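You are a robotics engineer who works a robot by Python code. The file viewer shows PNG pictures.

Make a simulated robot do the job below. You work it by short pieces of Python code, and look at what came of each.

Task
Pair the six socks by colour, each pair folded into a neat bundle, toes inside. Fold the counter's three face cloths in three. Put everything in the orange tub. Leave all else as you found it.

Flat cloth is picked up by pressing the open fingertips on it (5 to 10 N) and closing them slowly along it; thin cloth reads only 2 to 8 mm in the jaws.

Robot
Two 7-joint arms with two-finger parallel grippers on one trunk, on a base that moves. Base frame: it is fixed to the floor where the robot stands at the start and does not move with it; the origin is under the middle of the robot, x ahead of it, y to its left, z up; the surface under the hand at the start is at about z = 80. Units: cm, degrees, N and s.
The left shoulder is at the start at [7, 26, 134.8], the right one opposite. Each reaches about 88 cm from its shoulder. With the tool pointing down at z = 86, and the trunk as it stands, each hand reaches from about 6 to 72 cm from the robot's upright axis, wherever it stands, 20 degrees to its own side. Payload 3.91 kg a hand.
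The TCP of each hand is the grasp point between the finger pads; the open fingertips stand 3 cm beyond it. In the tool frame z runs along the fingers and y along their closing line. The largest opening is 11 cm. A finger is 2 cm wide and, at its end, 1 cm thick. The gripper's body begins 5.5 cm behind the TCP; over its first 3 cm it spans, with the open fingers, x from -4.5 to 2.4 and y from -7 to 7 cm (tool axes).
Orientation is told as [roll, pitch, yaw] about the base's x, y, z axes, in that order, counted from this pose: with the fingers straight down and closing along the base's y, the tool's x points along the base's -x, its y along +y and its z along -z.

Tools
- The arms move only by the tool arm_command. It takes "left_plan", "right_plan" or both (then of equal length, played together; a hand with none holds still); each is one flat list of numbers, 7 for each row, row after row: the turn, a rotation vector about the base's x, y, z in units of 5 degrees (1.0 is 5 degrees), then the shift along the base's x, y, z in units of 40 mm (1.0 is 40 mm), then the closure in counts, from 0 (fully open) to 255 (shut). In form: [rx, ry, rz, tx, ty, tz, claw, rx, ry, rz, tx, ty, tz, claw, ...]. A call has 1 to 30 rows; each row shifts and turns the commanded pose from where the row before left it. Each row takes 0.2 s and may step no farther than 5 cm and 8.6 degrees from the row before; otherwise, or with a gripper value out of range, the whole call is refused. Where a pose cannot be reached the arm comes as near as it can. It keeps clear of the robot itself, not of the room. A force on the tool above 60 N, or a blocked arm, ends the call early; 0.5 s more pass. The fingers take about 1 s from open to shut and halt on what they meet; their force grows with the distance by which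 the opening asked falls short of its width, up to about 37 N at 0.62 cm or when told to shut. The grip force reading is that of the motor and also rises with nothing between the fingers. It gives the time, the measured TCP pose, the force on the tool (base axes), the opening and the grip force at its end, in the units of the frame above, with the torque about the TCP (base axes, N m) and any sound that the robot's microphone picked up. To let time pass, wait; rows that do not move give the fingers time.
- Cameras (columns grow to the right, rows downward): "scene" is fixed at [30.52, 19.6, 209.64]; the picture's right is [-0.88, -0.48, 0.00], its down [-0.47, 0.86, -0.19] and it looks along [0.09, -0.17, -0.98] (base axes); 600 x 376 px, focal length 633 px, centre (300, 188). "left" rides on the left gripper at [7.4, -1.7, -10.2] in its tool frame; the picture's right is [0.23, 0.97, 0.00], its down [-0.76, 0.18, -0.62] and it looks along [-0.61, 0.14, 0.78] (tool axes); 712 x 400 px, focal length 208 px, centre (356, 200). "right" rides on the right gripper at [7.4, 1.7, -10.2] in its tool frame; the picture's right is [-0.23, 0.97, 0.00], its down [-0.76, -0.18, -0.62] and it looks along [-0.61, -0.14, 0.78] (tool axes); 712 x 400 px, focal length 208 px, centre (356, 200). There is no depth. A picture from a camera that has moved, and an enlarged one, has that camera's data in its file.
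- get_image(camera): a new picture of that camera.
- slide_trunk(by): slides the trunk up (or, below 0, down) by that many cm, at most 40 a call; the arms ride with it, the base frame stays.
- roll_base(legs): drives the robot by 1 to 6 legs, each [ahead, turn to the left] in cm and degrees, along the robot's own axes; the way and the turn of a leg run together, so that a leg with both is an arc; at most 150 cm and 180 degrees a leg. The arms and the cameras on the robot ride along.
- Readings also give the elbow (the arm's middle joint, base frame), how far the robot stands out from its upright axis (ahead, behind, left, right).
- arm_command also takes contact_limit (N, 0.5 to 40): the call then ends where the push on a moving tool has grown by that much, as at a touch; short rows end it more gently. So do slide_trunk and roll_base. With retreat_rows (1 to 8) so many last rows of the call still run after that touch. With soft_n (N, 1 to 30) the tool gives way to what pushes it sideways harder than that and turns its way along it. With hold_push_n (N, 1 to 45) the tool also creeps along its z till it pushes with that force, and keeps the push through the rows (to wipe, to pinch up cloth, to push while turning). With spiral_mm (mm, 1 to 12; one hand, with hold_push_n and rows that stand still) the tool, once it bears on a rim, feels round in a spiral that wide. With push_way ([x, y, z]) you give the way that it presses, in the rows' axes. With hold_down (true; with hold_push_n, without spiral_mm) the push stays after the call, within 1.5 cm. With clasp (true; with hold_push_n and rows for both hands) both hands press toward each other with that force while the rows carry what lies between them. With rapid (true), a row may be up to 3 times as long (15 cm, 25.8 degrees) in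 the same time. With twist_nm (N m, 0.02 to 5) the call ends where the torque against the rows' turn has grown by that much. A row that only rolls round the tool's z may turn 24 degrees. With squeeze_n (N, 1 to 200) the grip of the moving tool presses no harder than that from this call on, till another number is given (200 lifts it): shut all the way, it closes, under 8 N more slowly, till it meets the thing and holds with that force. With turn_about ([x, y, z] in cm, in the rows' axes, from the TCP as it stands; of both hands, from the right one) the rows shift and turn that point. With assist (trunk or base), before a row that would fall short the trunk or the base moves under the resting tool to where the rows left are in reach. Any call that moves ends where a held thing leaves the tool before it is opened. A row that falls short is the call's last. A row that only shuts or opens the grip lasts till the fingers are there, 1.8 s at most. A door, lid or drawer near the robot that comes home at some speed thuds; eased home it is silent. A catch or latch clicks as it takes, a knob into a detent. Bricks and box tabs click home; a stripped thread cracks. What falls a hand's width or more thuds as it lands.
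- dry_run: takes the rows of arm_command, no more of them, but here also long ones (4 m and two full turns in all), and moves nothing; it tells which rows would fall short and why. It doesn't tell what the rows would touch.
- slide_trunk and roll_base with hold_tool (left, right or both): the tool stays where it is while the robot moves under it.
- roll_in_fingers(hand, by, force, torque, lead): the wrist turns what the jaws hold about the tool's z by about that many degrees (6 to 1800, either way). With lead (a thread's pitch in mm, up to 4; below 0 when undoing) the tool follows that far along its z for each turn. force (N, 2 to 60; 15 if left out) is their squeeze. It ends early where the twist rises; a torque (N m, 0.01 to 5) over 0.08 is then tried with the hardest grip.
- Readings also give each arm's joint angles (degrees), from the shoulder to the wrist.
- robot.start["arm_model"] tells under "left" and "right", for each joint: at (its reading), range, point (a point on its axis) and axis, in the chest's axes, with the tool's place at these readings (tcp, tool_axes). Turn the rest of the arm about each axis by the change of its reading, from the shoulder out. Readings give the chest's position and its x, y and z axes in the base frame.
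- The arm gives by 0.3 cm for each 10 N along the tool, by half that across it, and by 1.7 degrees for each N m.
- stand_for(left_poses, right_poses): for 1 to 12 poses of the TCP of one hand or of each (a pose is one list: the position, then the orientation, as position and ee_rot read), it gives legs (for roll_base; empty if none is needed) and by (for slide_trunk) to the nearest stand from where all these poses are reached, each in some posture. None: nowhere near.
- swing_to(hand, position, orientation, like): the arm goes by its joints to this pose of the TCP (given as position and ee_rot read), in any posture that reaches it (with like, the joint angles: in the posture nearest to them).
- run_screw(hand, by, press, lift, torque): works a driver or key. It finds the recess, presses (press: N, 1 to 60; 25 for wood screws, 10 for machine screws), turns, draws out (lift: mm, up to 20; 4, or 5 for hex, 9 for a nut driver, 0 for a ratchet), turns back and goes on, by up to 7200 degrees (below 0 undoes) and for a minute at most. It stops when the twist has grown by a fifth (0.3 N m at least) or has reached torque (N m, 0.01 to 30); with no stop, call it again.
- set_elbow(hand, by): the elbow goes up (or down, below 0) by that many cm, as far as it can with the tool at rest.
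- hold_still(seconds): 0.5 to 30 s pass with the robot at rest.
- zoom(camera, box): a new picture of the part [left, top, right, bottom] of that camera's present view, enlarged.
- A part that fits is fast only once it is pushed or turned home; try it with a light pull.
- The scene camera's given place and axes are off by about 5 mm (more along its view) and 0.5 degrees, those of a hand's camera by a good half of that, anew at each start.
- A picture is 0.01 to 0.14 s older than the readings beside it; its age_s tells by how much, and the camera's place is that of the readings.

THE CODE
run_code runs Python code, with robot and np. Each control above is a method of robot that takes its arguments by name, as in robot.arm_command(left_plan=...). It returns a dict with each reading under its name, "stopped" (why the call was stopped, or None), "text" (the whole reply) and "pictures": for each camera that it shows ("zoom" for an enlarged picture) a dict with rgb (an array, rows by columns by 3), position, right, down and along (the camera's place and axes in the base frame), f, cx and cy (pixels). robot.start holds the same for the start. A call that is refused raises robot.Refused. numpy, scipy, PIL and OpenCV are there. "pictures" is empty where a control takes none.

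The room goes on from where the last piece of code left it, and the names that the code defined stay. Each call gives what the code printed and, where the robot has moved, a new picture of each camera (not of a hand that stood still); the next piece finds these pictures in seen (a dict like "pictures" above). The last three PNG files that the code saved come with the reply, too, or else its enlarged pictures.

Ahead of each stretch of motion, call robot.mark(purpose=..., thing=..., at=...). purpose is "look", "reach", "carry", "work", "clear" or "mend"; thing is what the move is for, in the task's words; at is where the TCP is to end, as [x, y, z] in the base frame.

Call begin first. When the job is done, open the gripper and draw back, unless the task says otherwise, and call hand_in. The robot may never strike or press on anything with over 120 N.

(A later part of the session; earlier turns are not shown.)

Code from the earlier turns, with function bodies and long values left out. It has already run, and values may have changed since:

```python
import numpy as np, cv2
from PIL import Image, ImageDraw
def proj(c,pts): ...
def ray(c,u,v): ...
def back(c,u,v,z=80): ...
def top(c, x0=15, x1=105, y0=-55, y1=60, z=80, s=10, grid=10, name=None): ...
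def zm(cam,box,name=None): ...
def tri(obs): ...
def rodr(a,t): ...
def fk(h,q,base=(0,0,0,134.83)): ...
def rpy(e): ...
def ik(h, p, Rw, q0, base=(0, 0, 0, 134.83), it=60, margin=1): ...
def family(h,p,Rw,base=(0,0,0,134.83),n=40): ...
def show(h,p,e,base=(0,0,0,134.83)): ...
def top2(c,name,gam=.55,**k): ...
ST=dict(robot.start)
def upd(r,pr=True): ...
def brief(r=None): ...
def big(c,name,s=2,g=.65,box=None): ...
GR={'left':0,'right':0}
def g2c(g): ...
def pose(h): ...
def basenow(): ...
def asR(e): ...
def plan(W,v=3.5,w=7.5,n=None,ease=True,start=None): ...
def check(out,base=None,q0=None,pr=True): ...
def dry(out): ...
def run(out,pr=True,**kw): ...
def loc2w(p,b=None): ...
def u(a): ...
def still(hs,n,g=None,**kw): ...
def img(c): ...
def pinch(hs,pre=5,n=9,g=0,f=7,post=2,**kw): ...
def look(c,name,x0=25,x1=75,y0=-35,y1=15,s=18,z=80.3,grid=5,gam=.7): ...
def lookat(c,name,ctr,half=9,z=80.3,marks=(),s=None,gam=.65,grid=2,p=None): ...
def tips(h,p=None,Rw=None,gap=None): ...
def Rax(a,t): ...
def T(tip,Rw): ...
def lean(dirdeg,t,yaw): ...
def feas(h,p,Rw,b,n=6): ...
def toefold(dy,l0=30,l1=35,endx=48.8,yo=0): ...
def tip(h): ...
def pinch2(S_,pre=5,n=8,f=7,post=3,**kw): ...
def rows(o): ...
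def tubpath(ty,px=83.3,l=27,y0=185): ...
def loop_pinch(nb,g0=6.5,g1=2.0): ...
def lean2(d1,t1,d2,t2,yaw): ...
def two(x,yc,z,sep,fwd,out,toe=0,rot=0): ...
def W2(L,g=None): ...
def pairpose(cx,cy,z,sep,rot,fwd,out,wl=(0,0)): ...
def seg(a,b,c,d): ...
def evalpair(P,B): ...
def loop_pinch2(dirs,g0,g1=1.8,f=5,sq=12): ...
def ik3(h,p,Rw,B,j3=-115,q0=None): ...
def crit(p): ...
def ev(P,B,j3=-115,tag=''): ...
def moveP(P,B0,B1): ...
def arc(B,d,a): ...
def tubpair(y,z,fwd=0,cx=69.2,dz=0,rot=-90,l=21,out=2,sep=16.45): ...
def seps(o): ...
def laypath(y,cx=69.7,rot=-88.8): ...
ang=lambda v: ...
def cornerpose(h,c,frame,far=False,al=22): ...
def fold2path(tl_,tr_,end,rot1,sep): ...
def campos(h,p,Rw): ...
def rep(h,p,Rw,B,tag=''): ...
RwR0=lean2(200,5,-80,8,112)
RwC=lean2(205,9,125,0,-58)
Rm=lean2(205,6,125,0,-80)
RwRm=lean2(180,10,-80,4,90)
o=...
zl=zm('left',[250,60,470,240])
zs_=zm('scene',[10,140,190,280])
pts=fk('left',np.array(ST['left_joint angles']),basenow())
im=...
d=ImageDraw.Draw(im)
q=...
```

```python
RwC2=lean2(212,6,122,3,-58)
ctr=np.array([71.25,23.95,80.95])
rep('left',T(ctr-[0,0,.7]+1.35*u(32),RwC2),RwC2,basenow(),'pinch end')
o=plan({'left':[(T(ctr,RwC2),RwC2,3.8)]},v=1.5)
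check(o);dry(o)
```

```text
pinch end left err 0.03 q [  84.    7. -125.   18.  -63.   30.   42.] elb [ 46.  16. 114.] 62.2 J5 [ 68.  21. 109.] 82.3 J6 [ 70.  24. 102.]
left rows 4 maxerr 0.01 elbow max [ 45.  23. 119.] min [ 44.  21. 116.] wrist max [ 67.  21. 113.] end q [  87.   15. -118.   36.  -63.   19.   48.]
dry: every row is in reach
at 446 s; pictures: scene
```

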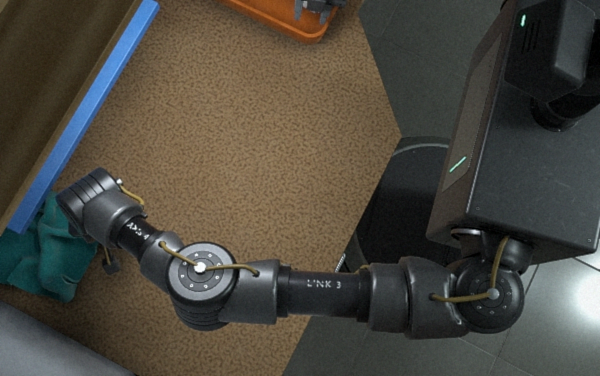

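```python
RwC2=lean2(210,7,122,2,-58)
ot=plan({'left':[(T(ctr,RwC2),RwC2,3.8),(T(ctr-[0,0,.9]+1.1*u(32),RwC2),RwC2,3.8)]},v=1.5);dry(ot)
o=plan({'left':[(T(ctr,RwC2),RwC2,3.8)]},v=1.5)
robot.mark(purpose='reach',thing='teal face cloth',at=[float(x) for x in T(ctr,RwC2)])
r=run(o)
if not r['stopped']:
    robot.mark(purpose='work',thing='teal face cloth',at=[float(x) for x in T(ctr-[0,0,.6]+1.1*u(32),RwC2)])
    r=pinch2({'left':1.1*u(32)},pre=4,n=7,f=7,post=3,push_way=[0,0,-1])
    print(tip('left'))
zl=zm('left',[250,60,470,240]);big(zl,'zl.png',s=1.4)
```

```text
dry: every row is in reach
t 447.3 stopped: None base [8.23, -20.89, 12.3] chest [8.42, -20.7, 119.33]
  left [70.85, 23.79, 83.91] [7.1, -2.2, -58.1] F [-0.4, 0.4, 0.4] gap 3.81 0.1 elb [44.4, 21.5, 116.5] q [87.7, 16.0, -116.5, 39.9, -63.5, 15.1, 49.7]
  right [55.84, -31.45, 94.44] [-6.8, -7.8, 112.3] F [-0.3, 0.8, -0.5] gap 3.96 0.1 elb [55.1, -58.3, 127.7] q [107.3, 37.1, -112.7, 128.0, -63.2, -1.6, 79.0]
  * left joints allow a turn about the tool's z of : [240.0, -150.0]
t 450.5 stopped: None base [8.23, -20.89, 12.3] chest [8.32, -20.79, 119.33]
  left [71.76, 24.27, 83.48] [7.1, -2.3, -57.9] F [-1.5, -1.4, 5.8] gap 0.51 5.2 elb [45.3, 19.0, 115.2] q [86.1, 11.8, -120.6, 29.7, -62.6, 21.4, 46.4]
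  right [55.77, -31.53, 94.46] [-6.9, -7.8, 112.3] F [-0.1, 0.6, -0.2] gap 3.96 0.0 elb [55.1, -58.3, 127.7] q [107.3, 37.1, -112.7, 128.0, -63.2, -1.6, 79.0]
  * left_mean force : [-2.66, -1.78, 7.18]
  * right_mean force : [-0.13, 0.64, -0.21]
  * left joints allow a turn about the tool's z of : [240.0, -140.0]
[72.13760391 24.36583745 80.50540247]
at 450 s; pictures: scene, left, zl.png
```

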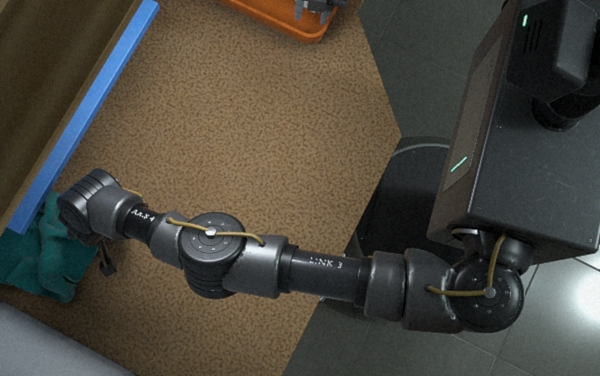

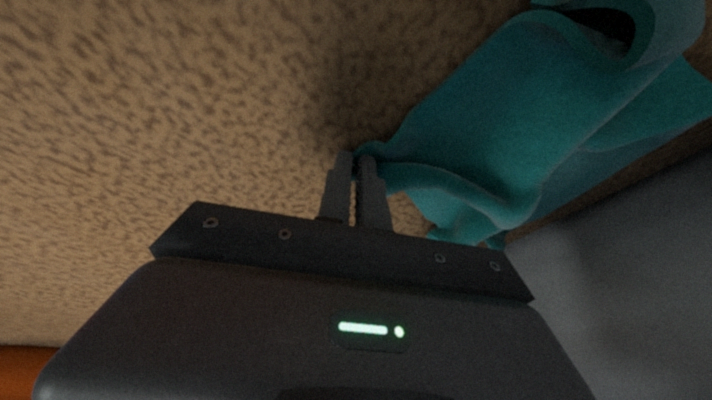

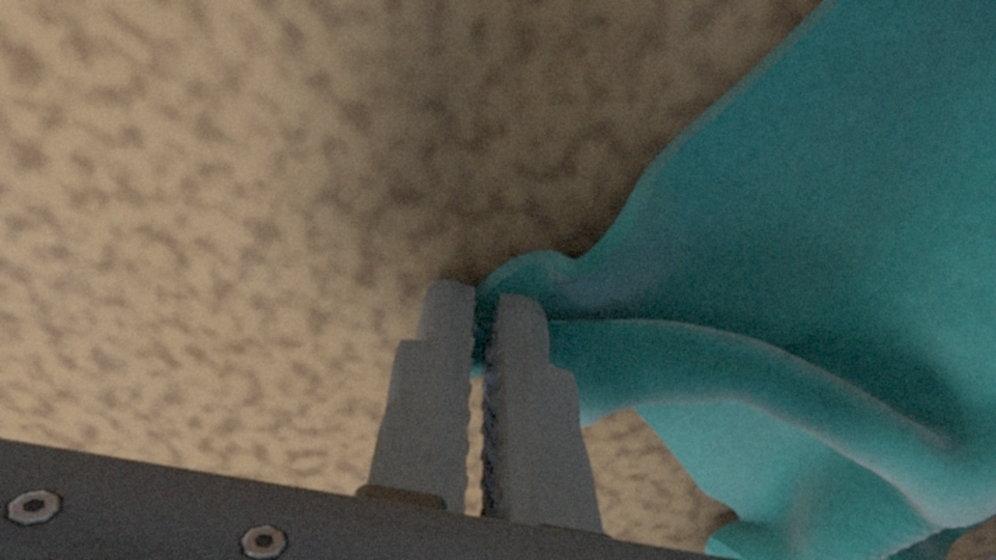

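```python
WP=[((69.3,21.8,86),lean2(212,10,122,1,-56)),((65,14,91),lean2(218,10,122,2,-48)),((61,4,92.5),lean2(225,9,125,3,-40)),((58,-4,92),lean2(230,8,125,5,-36))]
o=plan({'left':[(T(t_,Rw),Rw) for t_,Rw in WP]},v=2.6)
check(o);dry(o)
robot.mark(purpose='carry',thing='teal face cloth',at=[float(x) for x in T(*WP[-1])])
r=run(o)
zs=zm('scene',[60,60,340,330]);lookat('scene','top.png',(68,10),half=22,p=zs)
big(img('left'),'l.png',s=1.5)
```

```text
left rows 16 maxerr 0.01 elbow max [ 46.  26. 124.] min [ 42.  17. 115.] wrist max [ 68.  21. 122.] end q [ 98.   9. -97.  99. -83.  -2. 131.]
dry: every row is in reach
t 454.0 stopped: None base [8.23, -20.89, 12.3] chest [8.43, -20.72, 119.39]
  left [57.59, -4.03, 94.58] [6.1, -5.3, -36.4] F [0.0, 0.3, -0.3] gap 0.48 4.7 elb [45.5, 16.0, 127.9] q [104.5, 7.6, -108.8, 100.8, -71.3, 2.9, 134.4]
  right [55.85, -31.47, 94.43] [-6.8, -7.8, 112.3] F [-0.2, 0.6, -0.2] gap 3.96 0.0 elb [55.1, -58.3, 127.7] q [107.2, 37.1, -112.7, 128.0, -63.2, -1.7, 79.0]
  * left joints allow a turn about the tool's z of : [320.0, -40.0]
at 454 s; pictures: scene, left, top.png, l.png
```

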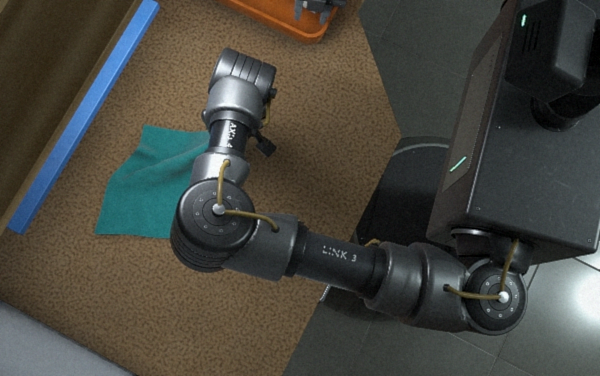

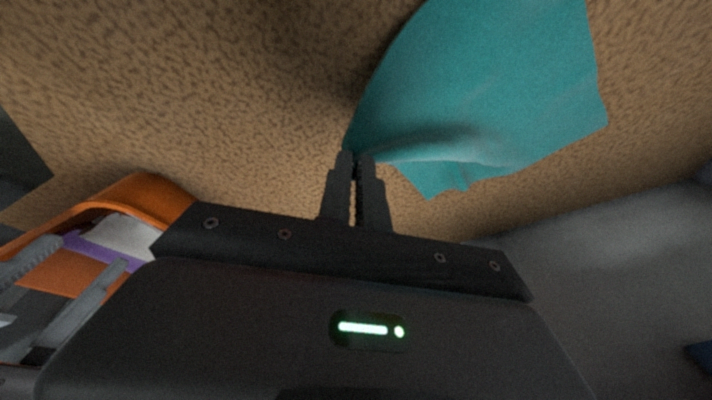

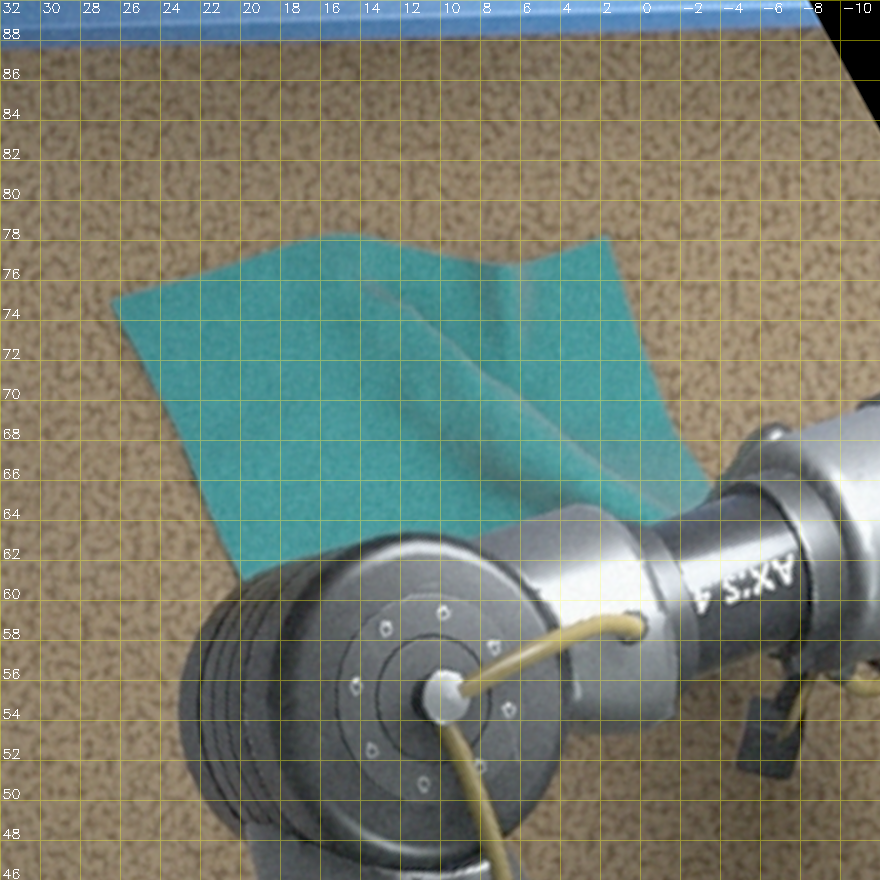

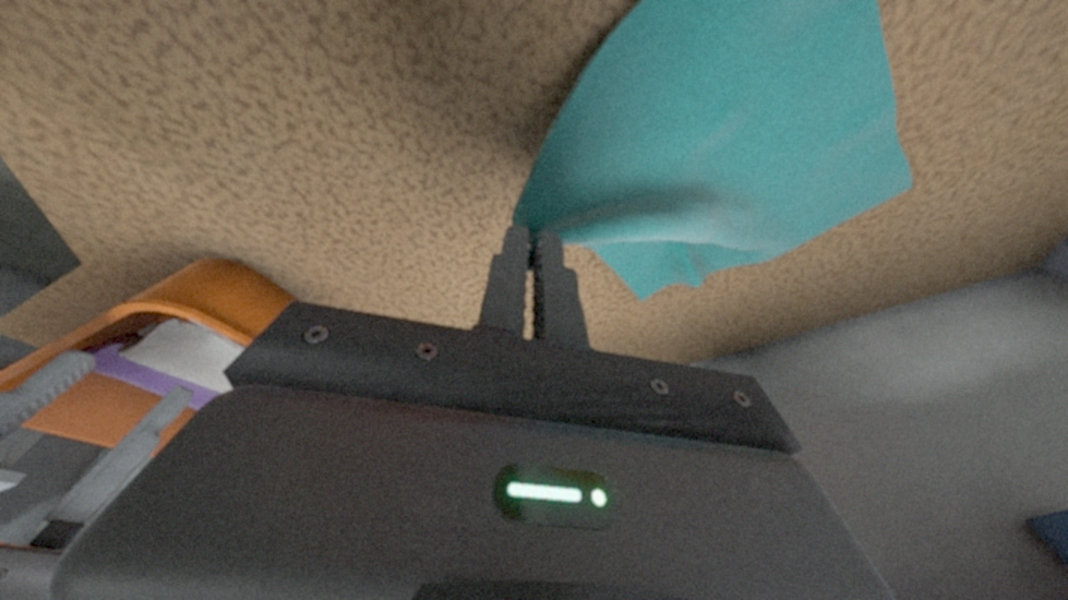

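```python
Rl_=lean2(232,6,142,4,-38)
WP=[((55.6,-9.3,88.3),lean2(230,7,135,5,-37)),((53.4,-13.3,83.3),Rl_),((52.6,-14.6,81.3),Rl_)]
o=plan({'left':[(T(t_,Rw),Rw) for t_,Rw in WP]},v=2.4)
check(o);dry(o)
robot.mark(purpose='carry',thing='teal face cloth',at=[float(x) for x in T(*WP[-1])])
r=run(o)
if not r['stopped']:
    t1=np.array(WP[-1][0])+1.5*u(232)+[0,0,.35]
    robot.mark(purpose='clear',thing='teal face cloth',at=[float(x) for x in T(t1,Rl_)])
    r=run(plan({'left':[(T(t1,Rl_),Rl_,3.8)]},n=4,ease=False))
zs=zm('scene',[100,40,380,300]);lookat('scene','top.png',(62,2),half=22,p=zs)
big(img('left'),'l.png',s=1.5)
```

```text
left rows 9 maxerr 0.01 elbow max [ 48.  16. 128.] min [ 45.   6. 120.] wrist max [ 54.  -5. 121.] end q [  93.   -9. -113.   96.  -69.   -6.  145.]
dry: every row is in reach
t 456.4 stopped: None base [8.23, -20.89, 12.3] chest [8.4, -20.71, 119.38]
  left [52.23, -14.71, 84.37] [6.2, -4.1, -38.0] F [-0.2, 0.3, 1.8] gap 0.48 4.4 elb [47.8, 5.6, 120.0] q [92.9, -8.6, -112.5, 96.8, -69.6, -6.8, 145.1]
  right [55.83, -31.46, 94.44] [-6.8, -7.8, 112.4] F [-0.1, 0.6, -0.1] gap 3.96 0.2 elb [55.1, -58.3, 127.7] q [107.2, 37.1, -112.7, 128.0, -63.2, -1.7, 79.0]
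  * left joints allow a turn about the tool's z of : [220.0, -30.0]
t 457.5 stopped: None base [8.23, -20.89, 12.3] chest [8.44, -20.72, 119.9]
  left [51.37, -15.89, 84.55] [5.7, -3.9, -38.3] F [-0.3, 0.4, -0.2] gap 3.78 0.2 elb [47.7, 4.6, 120.3] q [92.5, -10.2, -112.6, 96.8, -69.4, -6.7, 146.5]
  right [55.86, -31.46, 94.42] [-6.8, -7.8, 112.4] F [-0.2, 0.4, -0.3] gap 3.96 0.0 elb [55.3, -58.2, 127.8] q [106.5, 37.0, -113.0, 127.7, -62.9, -2.4, 78.7]
  * left joints allow a turn about the tool's z of : [210.0, -30.0]
at 458 s; pictures: scene, left, top.png, l.png
```

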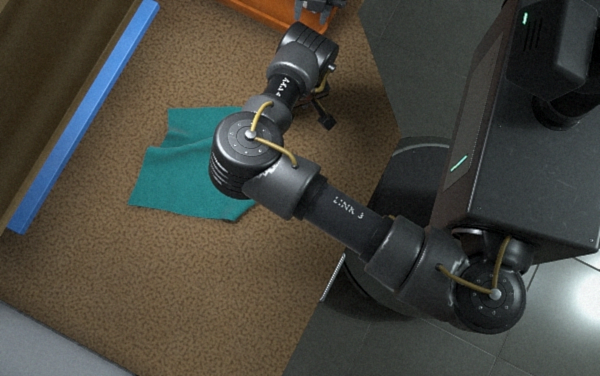

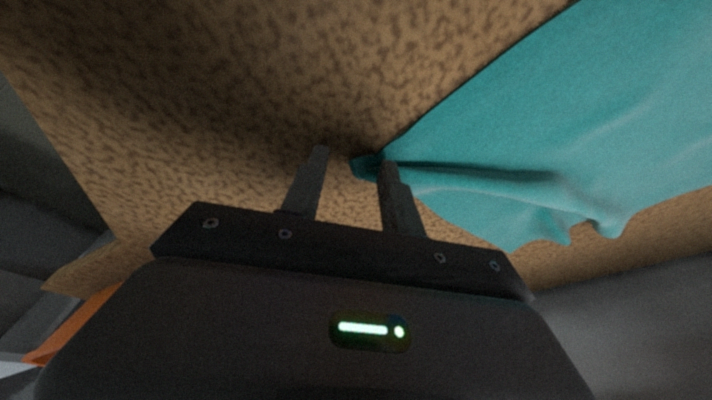

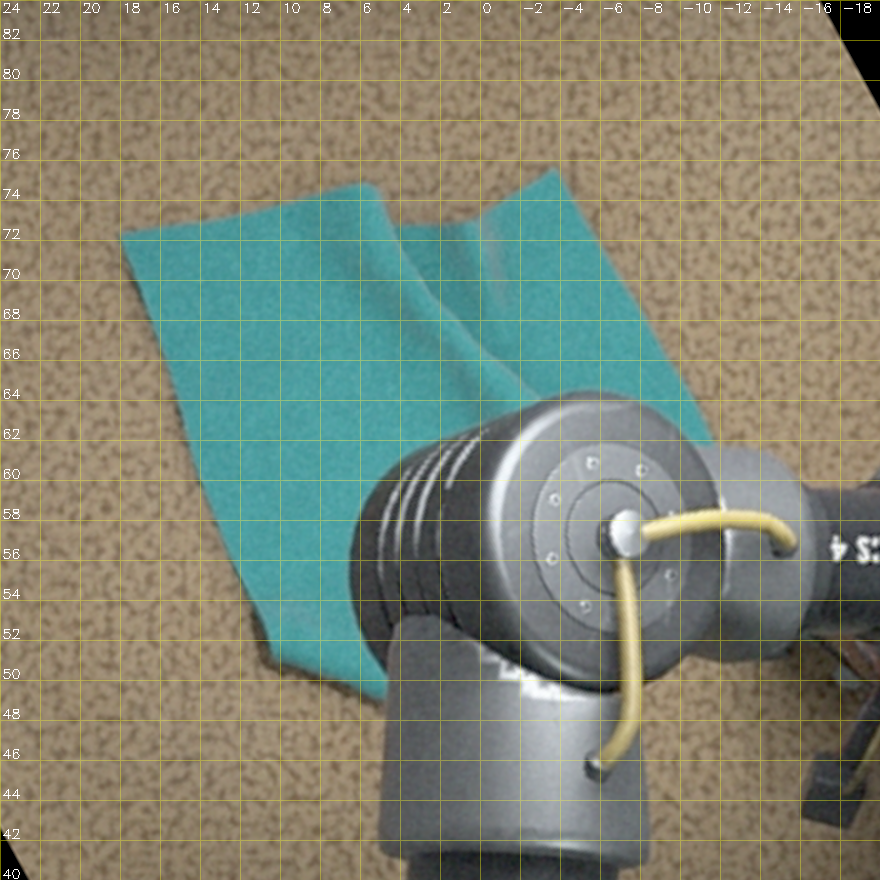

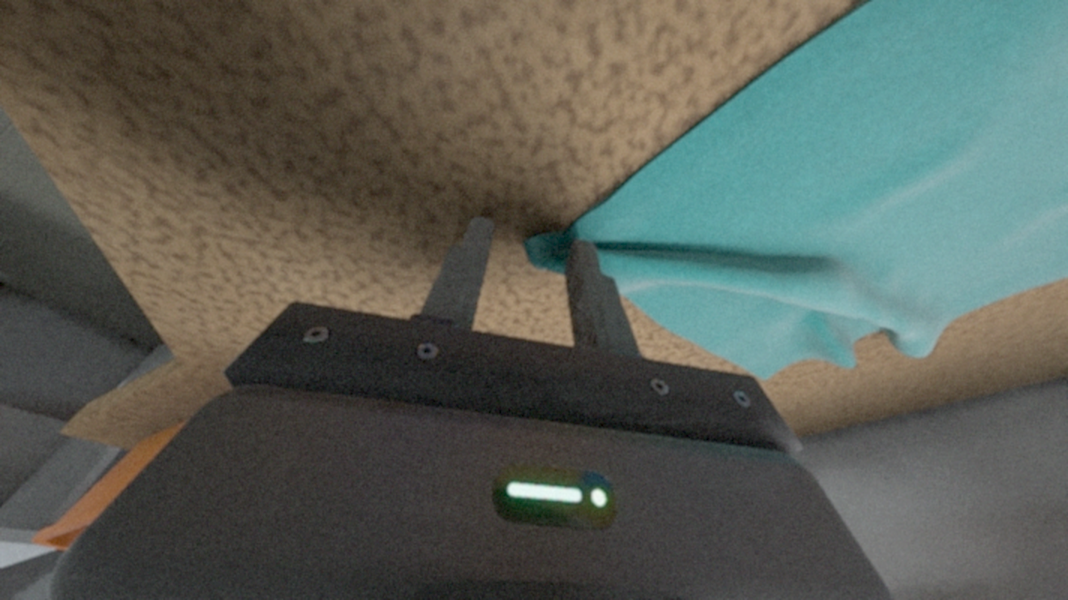

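```python
zl=zm('left',[280,90,460,220]);big(zl,'zl.png',s=1.3)
lookat('left','top.png',(55,-11),half=8,p=zl)
z2=zm('scene',[200,170,290,240]);big(z2,'z2.png',s=1.5)
```

```text
at 458 s; pictures: zl.png, top.png, z2.png
```

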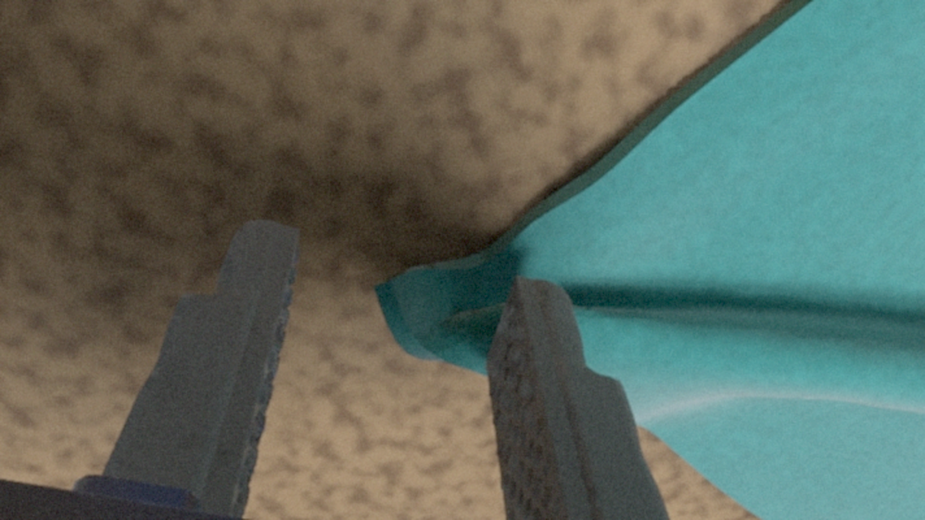

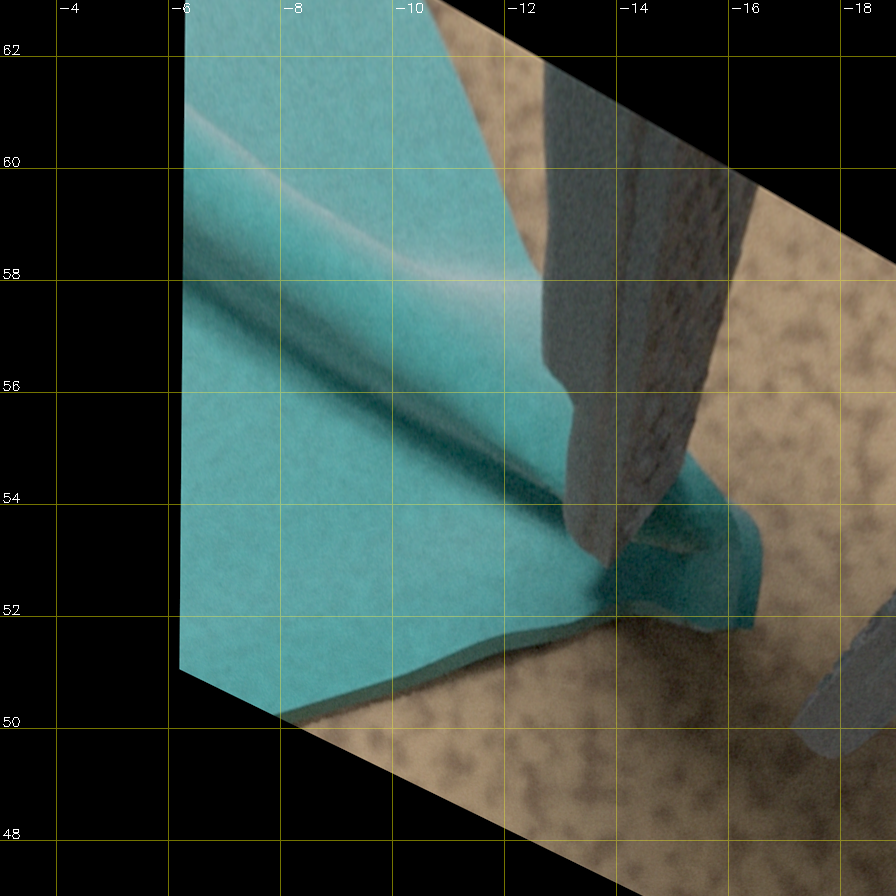

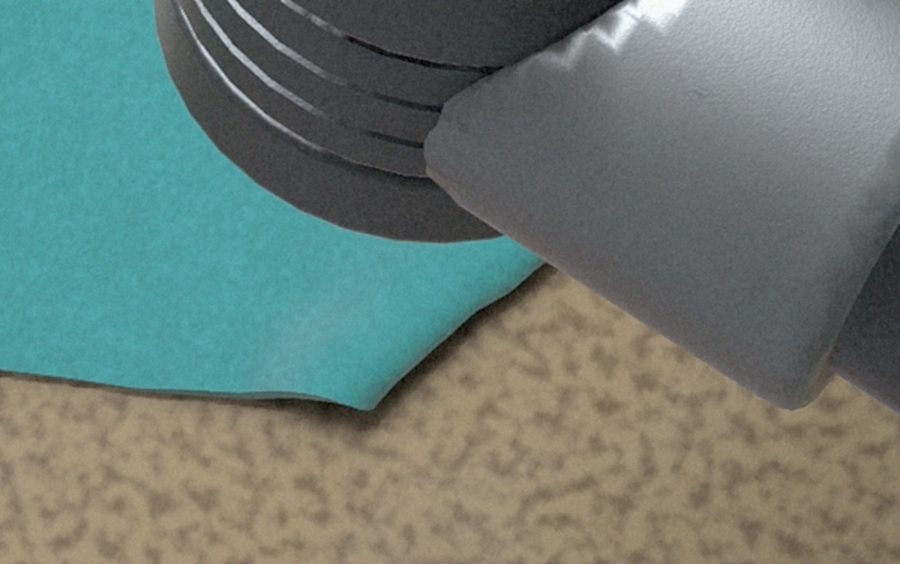

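```python
cR,RwR,dR=cornerpose('right',[51.8,-16.2],18)
RwW=lean2(105,3,15,0,-95)
Rm=lean2(200,4,120,4,-52)
hovL=np.array([57.6,9.3,85.2]);hovR=cR+[0,0,3.5]
tR=tip('right')
o=plan({'left':[(T([52,-11,86],Rm),Rm,3.8),(T([55.5,3,87],lean2(105,4,195,1,-82)),lean2(105,4,195,1,-82),3.2),(T(hovL,RwW),RwW,3.0)],
        'right':[(T(tR+[-.3,1.5,0],RwR0),RwR0,3.8),(T([53.8,-20,89.5],lean2(200,5,-60,6,123)),lean2(200,5,-60,6,123),3.8),(T(hovR,RwR),RwR,3.8)]},v=3.0)
check(o);dry(o);print(seps(o));print(cR,dR)
for p_,r_ in zip(o['right'][0],o['right'][1]): print((p_-r_.as_matrix()@[0,0,3]).round(1),end=' ')
```

```text
left rows 12 maxerr 0.02 elbow max [ 48.  25. 126.] min [ 42.   5. 120.] wrist max [ 56.  10. 117.] end q [ 102.   22. -123.   96.  -58.    9.   55.]
right rows 12 maxerr 0.02 elbow max [ 58. -39. 128.] min [ 55. -58. 123.] wrist max [ 55. -18. 121.] end q [  97.    8. -113.  110.  -61.   -5.   73.]
dry: every row is in reach
[18.6 18.6 18.8 19.4 20.4 21.1 21.7 22.3 22.9 23.5 24.1 24.6 24.8]
[ 52.56804687 -15.00413044  80.9       ] 40
[ 56.  -31.   91.5] [ 56.  -30.8  91.5] [ 55.9 -30.4  91.5] [ 55.8 -29.7  91.5] [ 55.6 -28.6  91.4] [ 55.3 -27.1  91.2] [ 54.9 -25.2  90.9] [ 54.5 -23.1  90.4] [ 54.  -21.1  89.9] [ 53.6 -19.2  89.1] [ 53.2 -17.3  87.3] [ 52.8 -15.8  85.4] [ 52.6 -15.   84.4]
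at 458 s; pictures: scene
```

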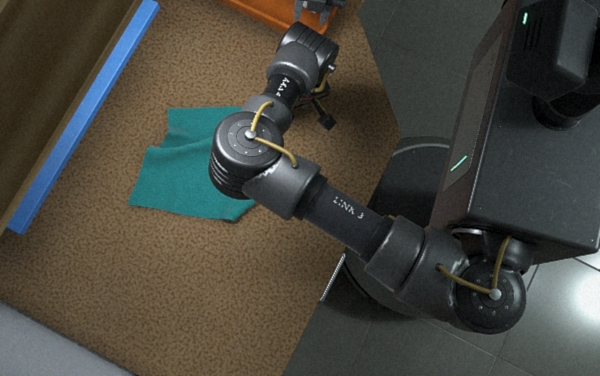

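```python
o=plan({'left':[(T([51.7,-13,85.8],Rm),Rm,3.8),(T([55.5,3,87],lean2(105,4,195,1,-82)),lean2(105,4,195,1,-82),3.2),(T(hovL,RwW),RwW,3.0)],
        'right':[(T(tR+[-.3,1.5,0],RwR0),RwR0,3.8),(T([53.8,-20,89.5],lean2(200,5,-60,6,123)),lean2(200,5,-60,6,123),3.8),(T(hovR,RwR),RwR,3.8)]},v=3.0)
robot.mark(purpose='reach',thing='teal face cloth',at=[float(x) for x in T(hovL,RwW)])
r=run(o)
zl=zm('left',[180,20,480,230]);big(zl,'zl.png',s=1.6)
lookat('left','top.png',(54,4),half=11,p=zl,marks=tips('left',T([57.6,9.3,80.4],RwW),RwW))
zr=zm('right',[250,60,470,240])
lookat('right','top2.png',(54,-13),half=7,p=zr,marks=tips('right',T(cR,RwR),RwR))
```

```text
t 460.4 stopped: None base [8.23, -20.89, 12.3] chest [8.42, -20.68, 120.0]
  left [57.49, 9.48, 88.24] [1.1, -2.9, -95.1] F [0.0, -0.2, 0.2] gap 3.09 0.1 elb [42.0, 25.5, 125.7] q [101.8, 22.6, -122.9, 96.0, -57.8, 8.7, 55.5]
  right [52.46, -15.29, 87.37] [-4.8, -3.7, 130.2] F [-0.2, 0.6, -0.2] gap 3.96 0.1 elb [58.0, -38.6, 123.3] q [96.8, 7.1, -113.4, 109.7, -61.5, -4.5, 72.7]
  * left joints allow a turn about the tool's z of : [230.0, -120.0]
  * right joints allow a turn about the tool's z of : [100.0, -250.0]
at 460 s; pictures: scene, right, left, zl.png, top.png, top2.png
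```

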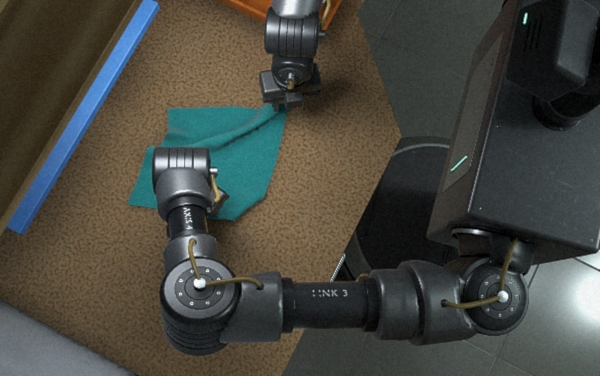

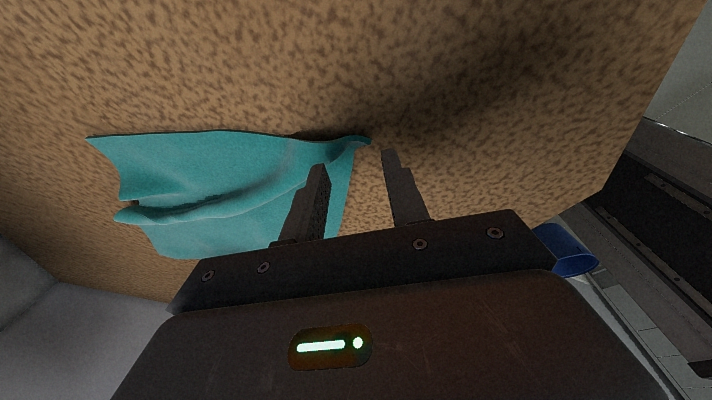

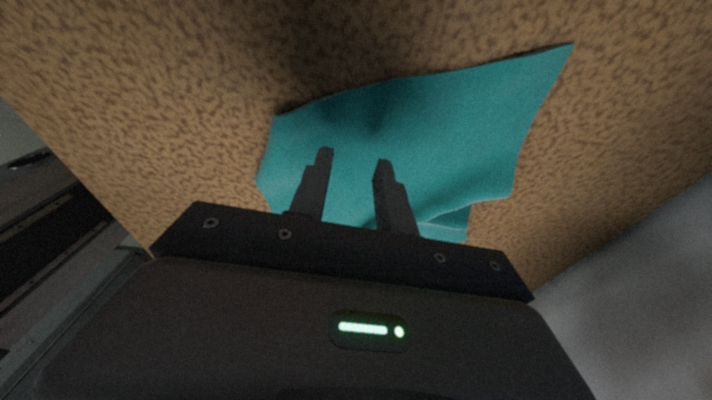

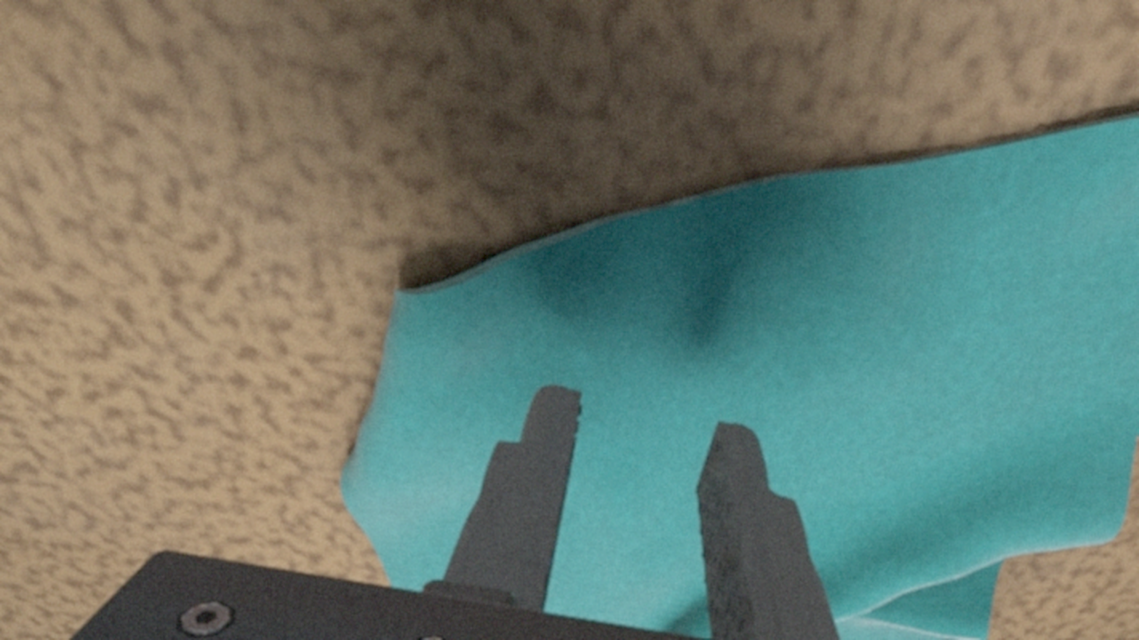

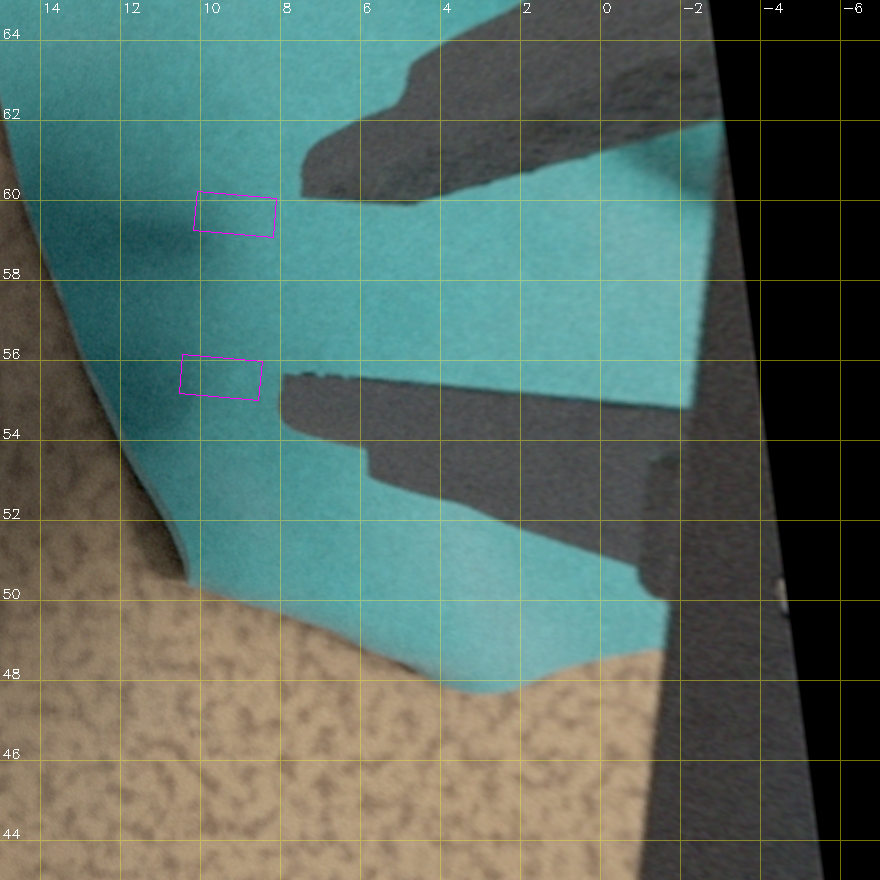

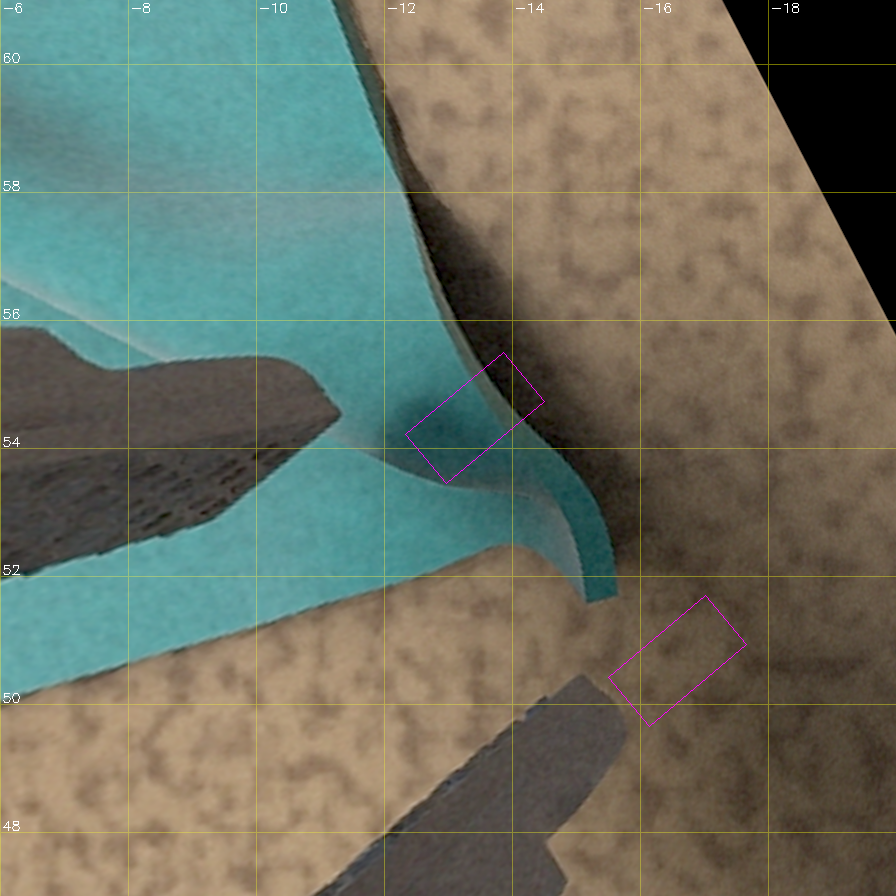

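```python
t0=np.array([57.5,9.3,80.95])
o=plan({'left':[(T(t0,RwW),RwW,3.0)]},v=2.0)
robot.mark(purpose='reach',thing='teal face cloth',at=[float(x) for x in T(t0,RwW)])
r=run(o,pr=False)
print(r['stopped'])
sh=9.0*u(3)
A=np.zeros((3+9,7));A[:,6]=GR['left'];w_=np.array([.5,.9,1,1,1,1,1,.9,.5]);A[3:,3:6]=np.outer(w_/w_.sum(),sh)/4
robot.mark(purpose='work',thing='teal face cloth',at=[float(x) for x in T(t0+sh-[0,0,.5],RwW)])
r=upd(robot.arm_command(left_plan=[float(x) for x in A.ravel()],hold_push_n=4,push_way=[0,0,-1]))
print(tip('left'))
zs=zm('scene',[110,70,340,270]);lookat('scene','top.png',(62,2),half=20,p=zs)
zl=zm('left',[60,0,420,240]);big(zl,'zl.png',s=1.6)
```

```text
None
t 464.4 stopped: None base [8.23, -20.89, 12.3] chest [8.37, -20.73, 120.0]
  left [66.34, 9.78, 83.38] [0.9, -2.7, -95.0] F [-4.0, -0.5, 5.9] gap 3.0 0.7 elb [45.6, 18.8, 120.3] q [93.3, 11.0, -125.9, 64.4, -56.1, 18.9, 41.0]
  right [52.44, -15.34, 87.41] [-4.9, -3.7, 130.2] F [-0.1, 0.5, -0.2] gap 3.96 0.0 elb [58.0, -38.6, 123.3] q [96.9, 7.2, -113.4, 109.7, -61.5, -4.5, 72.7]
  * left joints allow a turn about the tool's z of : [220.0, -150.0]
[66.37462737  9.63512883 80.38370007]
at 464 s; pictures: scene, left, top.png, zl.png
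```

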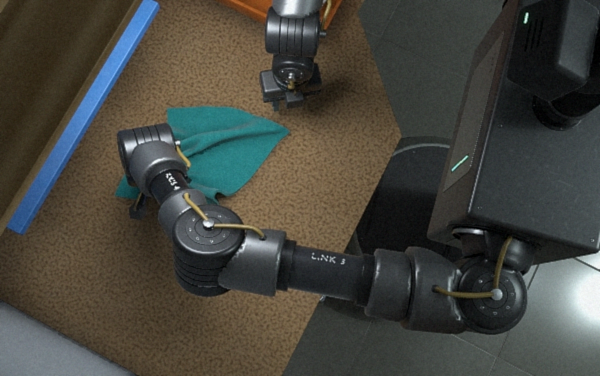

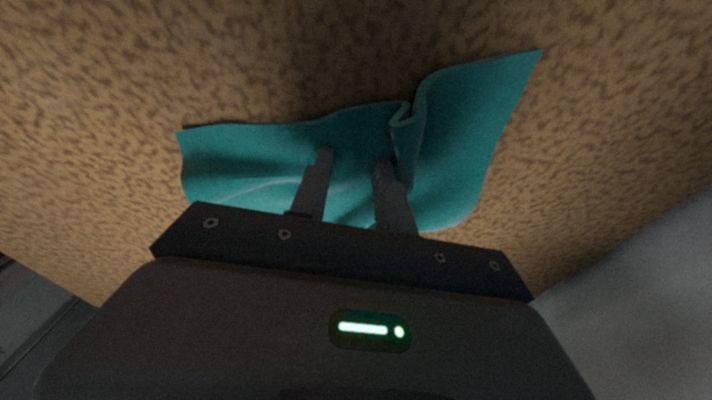

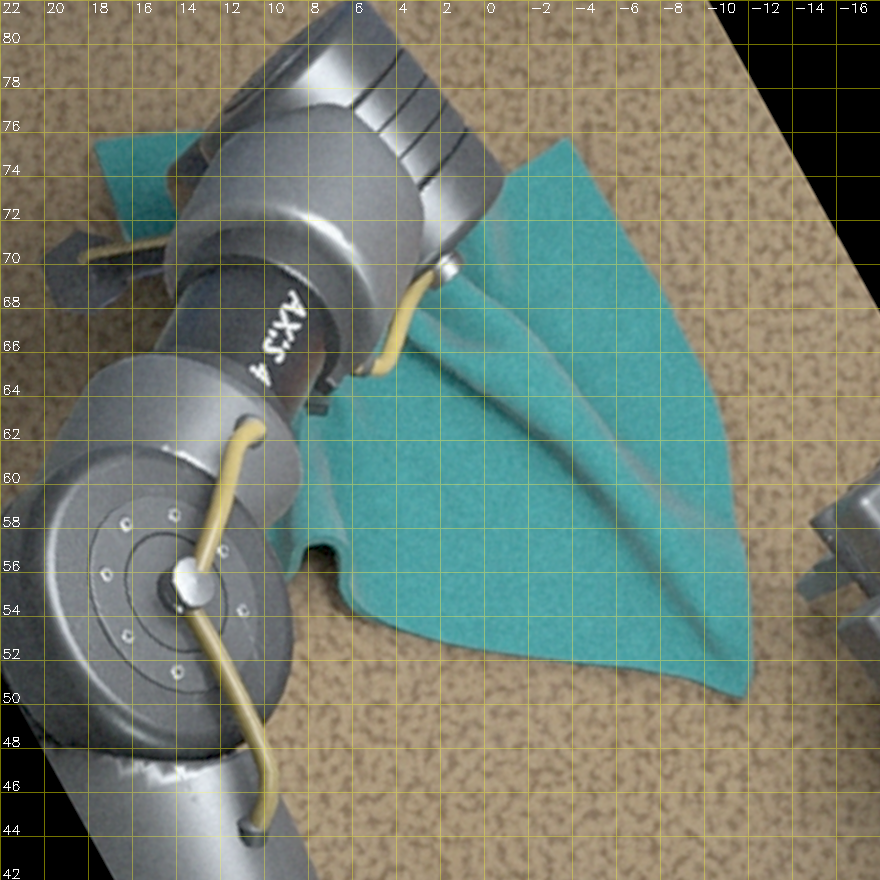

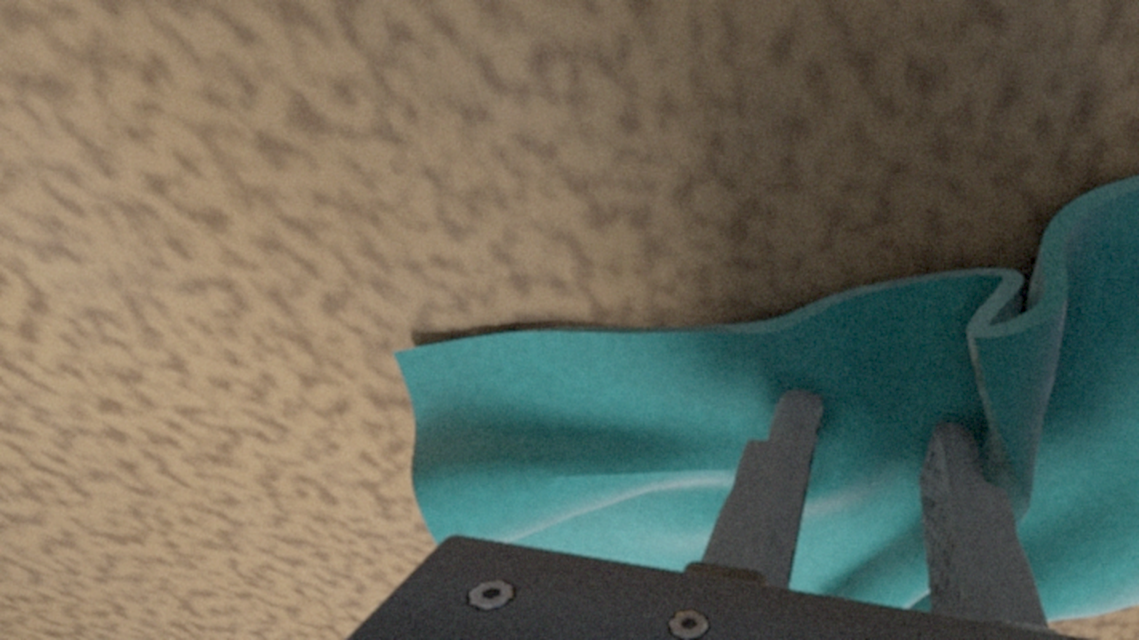

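```python
lookat('left','top.png',(57,9),half=7,p=zl)
zr=zm('right',[230,80,470,250])
lookat('right','top2.png',(53,-10),half=7,p=zr)
```

```text
at 464 s; pictures: top.png, top2.png
```

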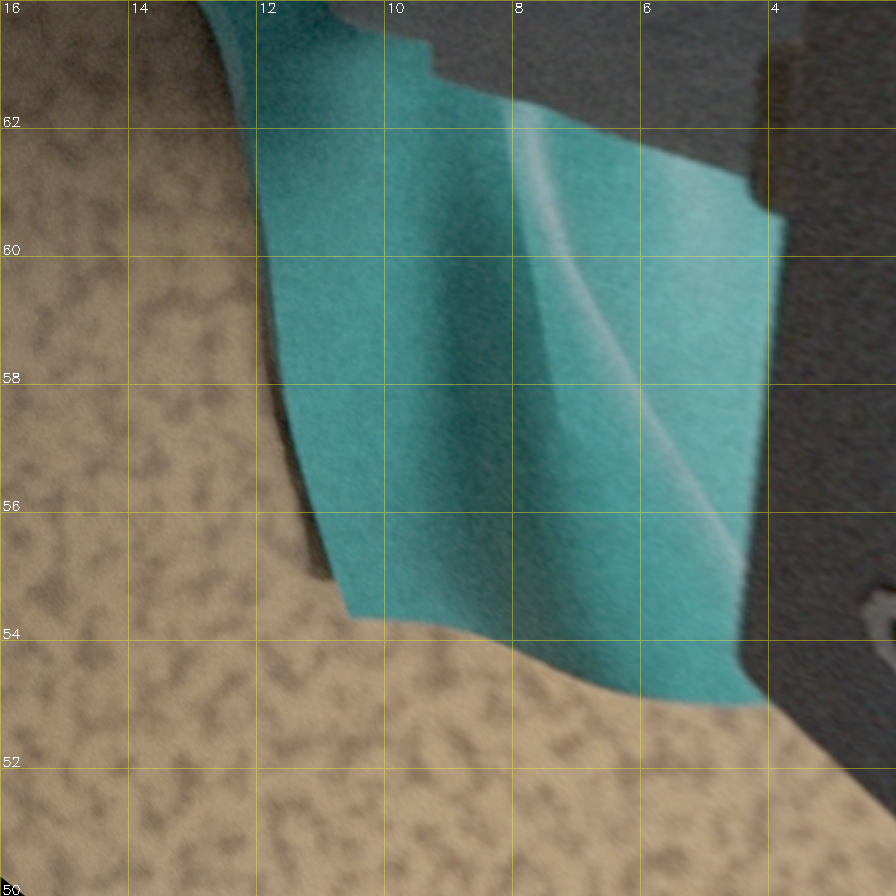

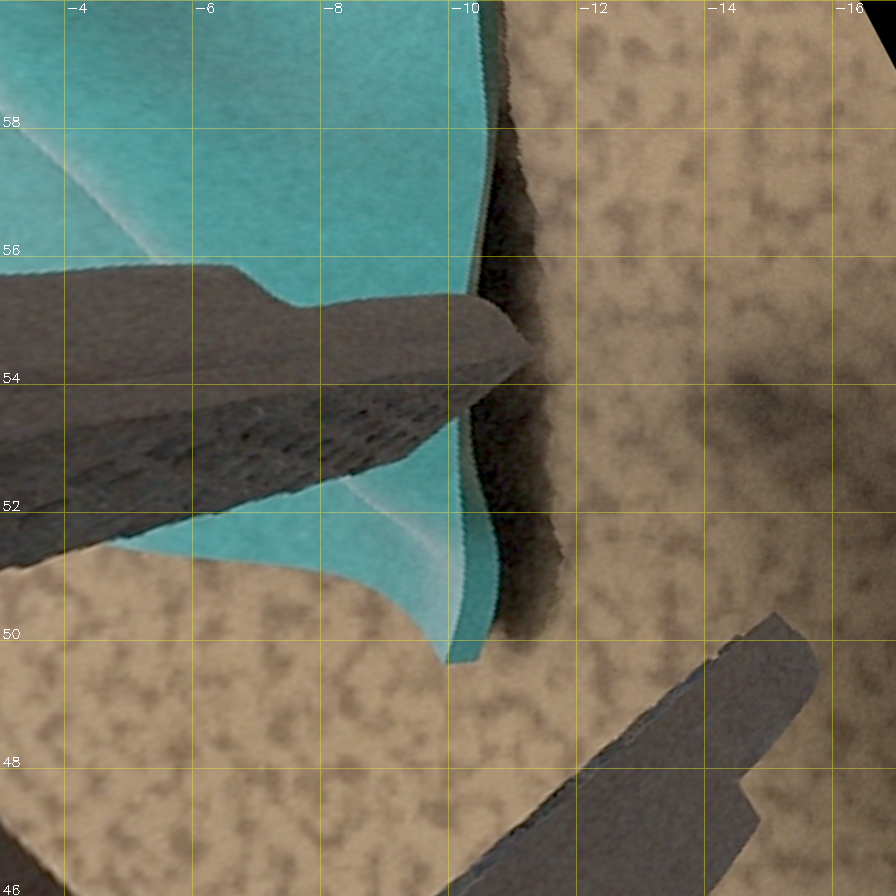

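```python
cL,RwL,dL=cornerpose('left',[54.8,10.85],4,al=17)
cR,RwR,dR=cornerpose('right',[50.05,-11.15],0,al=24)
print(cL,dL,cR,dR)
tL=tip('left');tR=tip('right');RR0=pose('right')[1]
o=plan({'left':[(T(tL+[-1.2,0,3.2],RwW),RwW,3.2),(T(cL+[3.5,0,4.0],RwL),RwL,3.8),(T(cL+[0.2,0,2.2],RwL),RwL,3.8),(T(cL,RwL),RwL,3.8)],
        'right':[(T(tR+[-.3,.9,0.1],RR0),RR0,3.8),(T(cR+[0,-.7,3.6],RwR),RwR,3.8),(T(cR+[-.1,-.05,2.2],RwR),RwR,3.8),(T(cR,RwR),RwR,3.8)]},v=2.4)
check(o);dry(o)
robot.mark(purpose='reach',thing='teal face cloth',at=[float(x) for x in T(cL,RwL)])
r=run(o)
zl=zm('left',[250,60,470,240]);big(zl,'zl.png',s=1.2)
zr=zm('right',[250,60,470,240]);big(zr,'zr.png',s=1.2)
```

```text
[55.96010128 10.02892448 80.9       ] -13 [ 51.15 -10.25  80.9 ] 24
left rows 8 maxerr 0.01 elbow max [ 46.  28. 125.] min [ 40.  19. 120.] wrist max [ 64.  13. 114.] end q [  96.   27. -123.   99.  -53.    0.   46.]
right rows 8 maxerr 0.02 elbow max [ 58. -33. 123.] min [ 57. -39. 120.] wrist max [ 52. -13. 114.] end q [  92.   -1. -114.  102.  -63.   -8.   90.]
dry: every row is in reach
t 466.5 stopped: None base [8.23, -20.89, 12.3] chest [8.42, -20.68, 120.01]
  left [55.87, 10.37, 83.74] [5.1, -3.9, -103.5] F [-0.3, 0.3, 0.5] gap 3.81 0.0 elb [40.8, 28.0, 122.3] q [96.6, 26.8, -123.7, 99.3, -52.4, 0.1, 45.7]
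  right [51.03, -10.49, 83.91] [-5.0, -4.0, 114.1] F [-0.3, 0.4, -0.3] gap 3.96 0.0 elb [56.9, -33.3, 119.9] q [91.7, -1.1, -113.5, 101.7, -62.5, -7.9, 89.6]
  * left joints allow a turn about the tool's z of : [220.0, -130.0]
  * right joints allow a turn about the tool's z of : [80.0, -270.0]
at 467 s; pictures: scene, right, left, zl.png, zr.png
```

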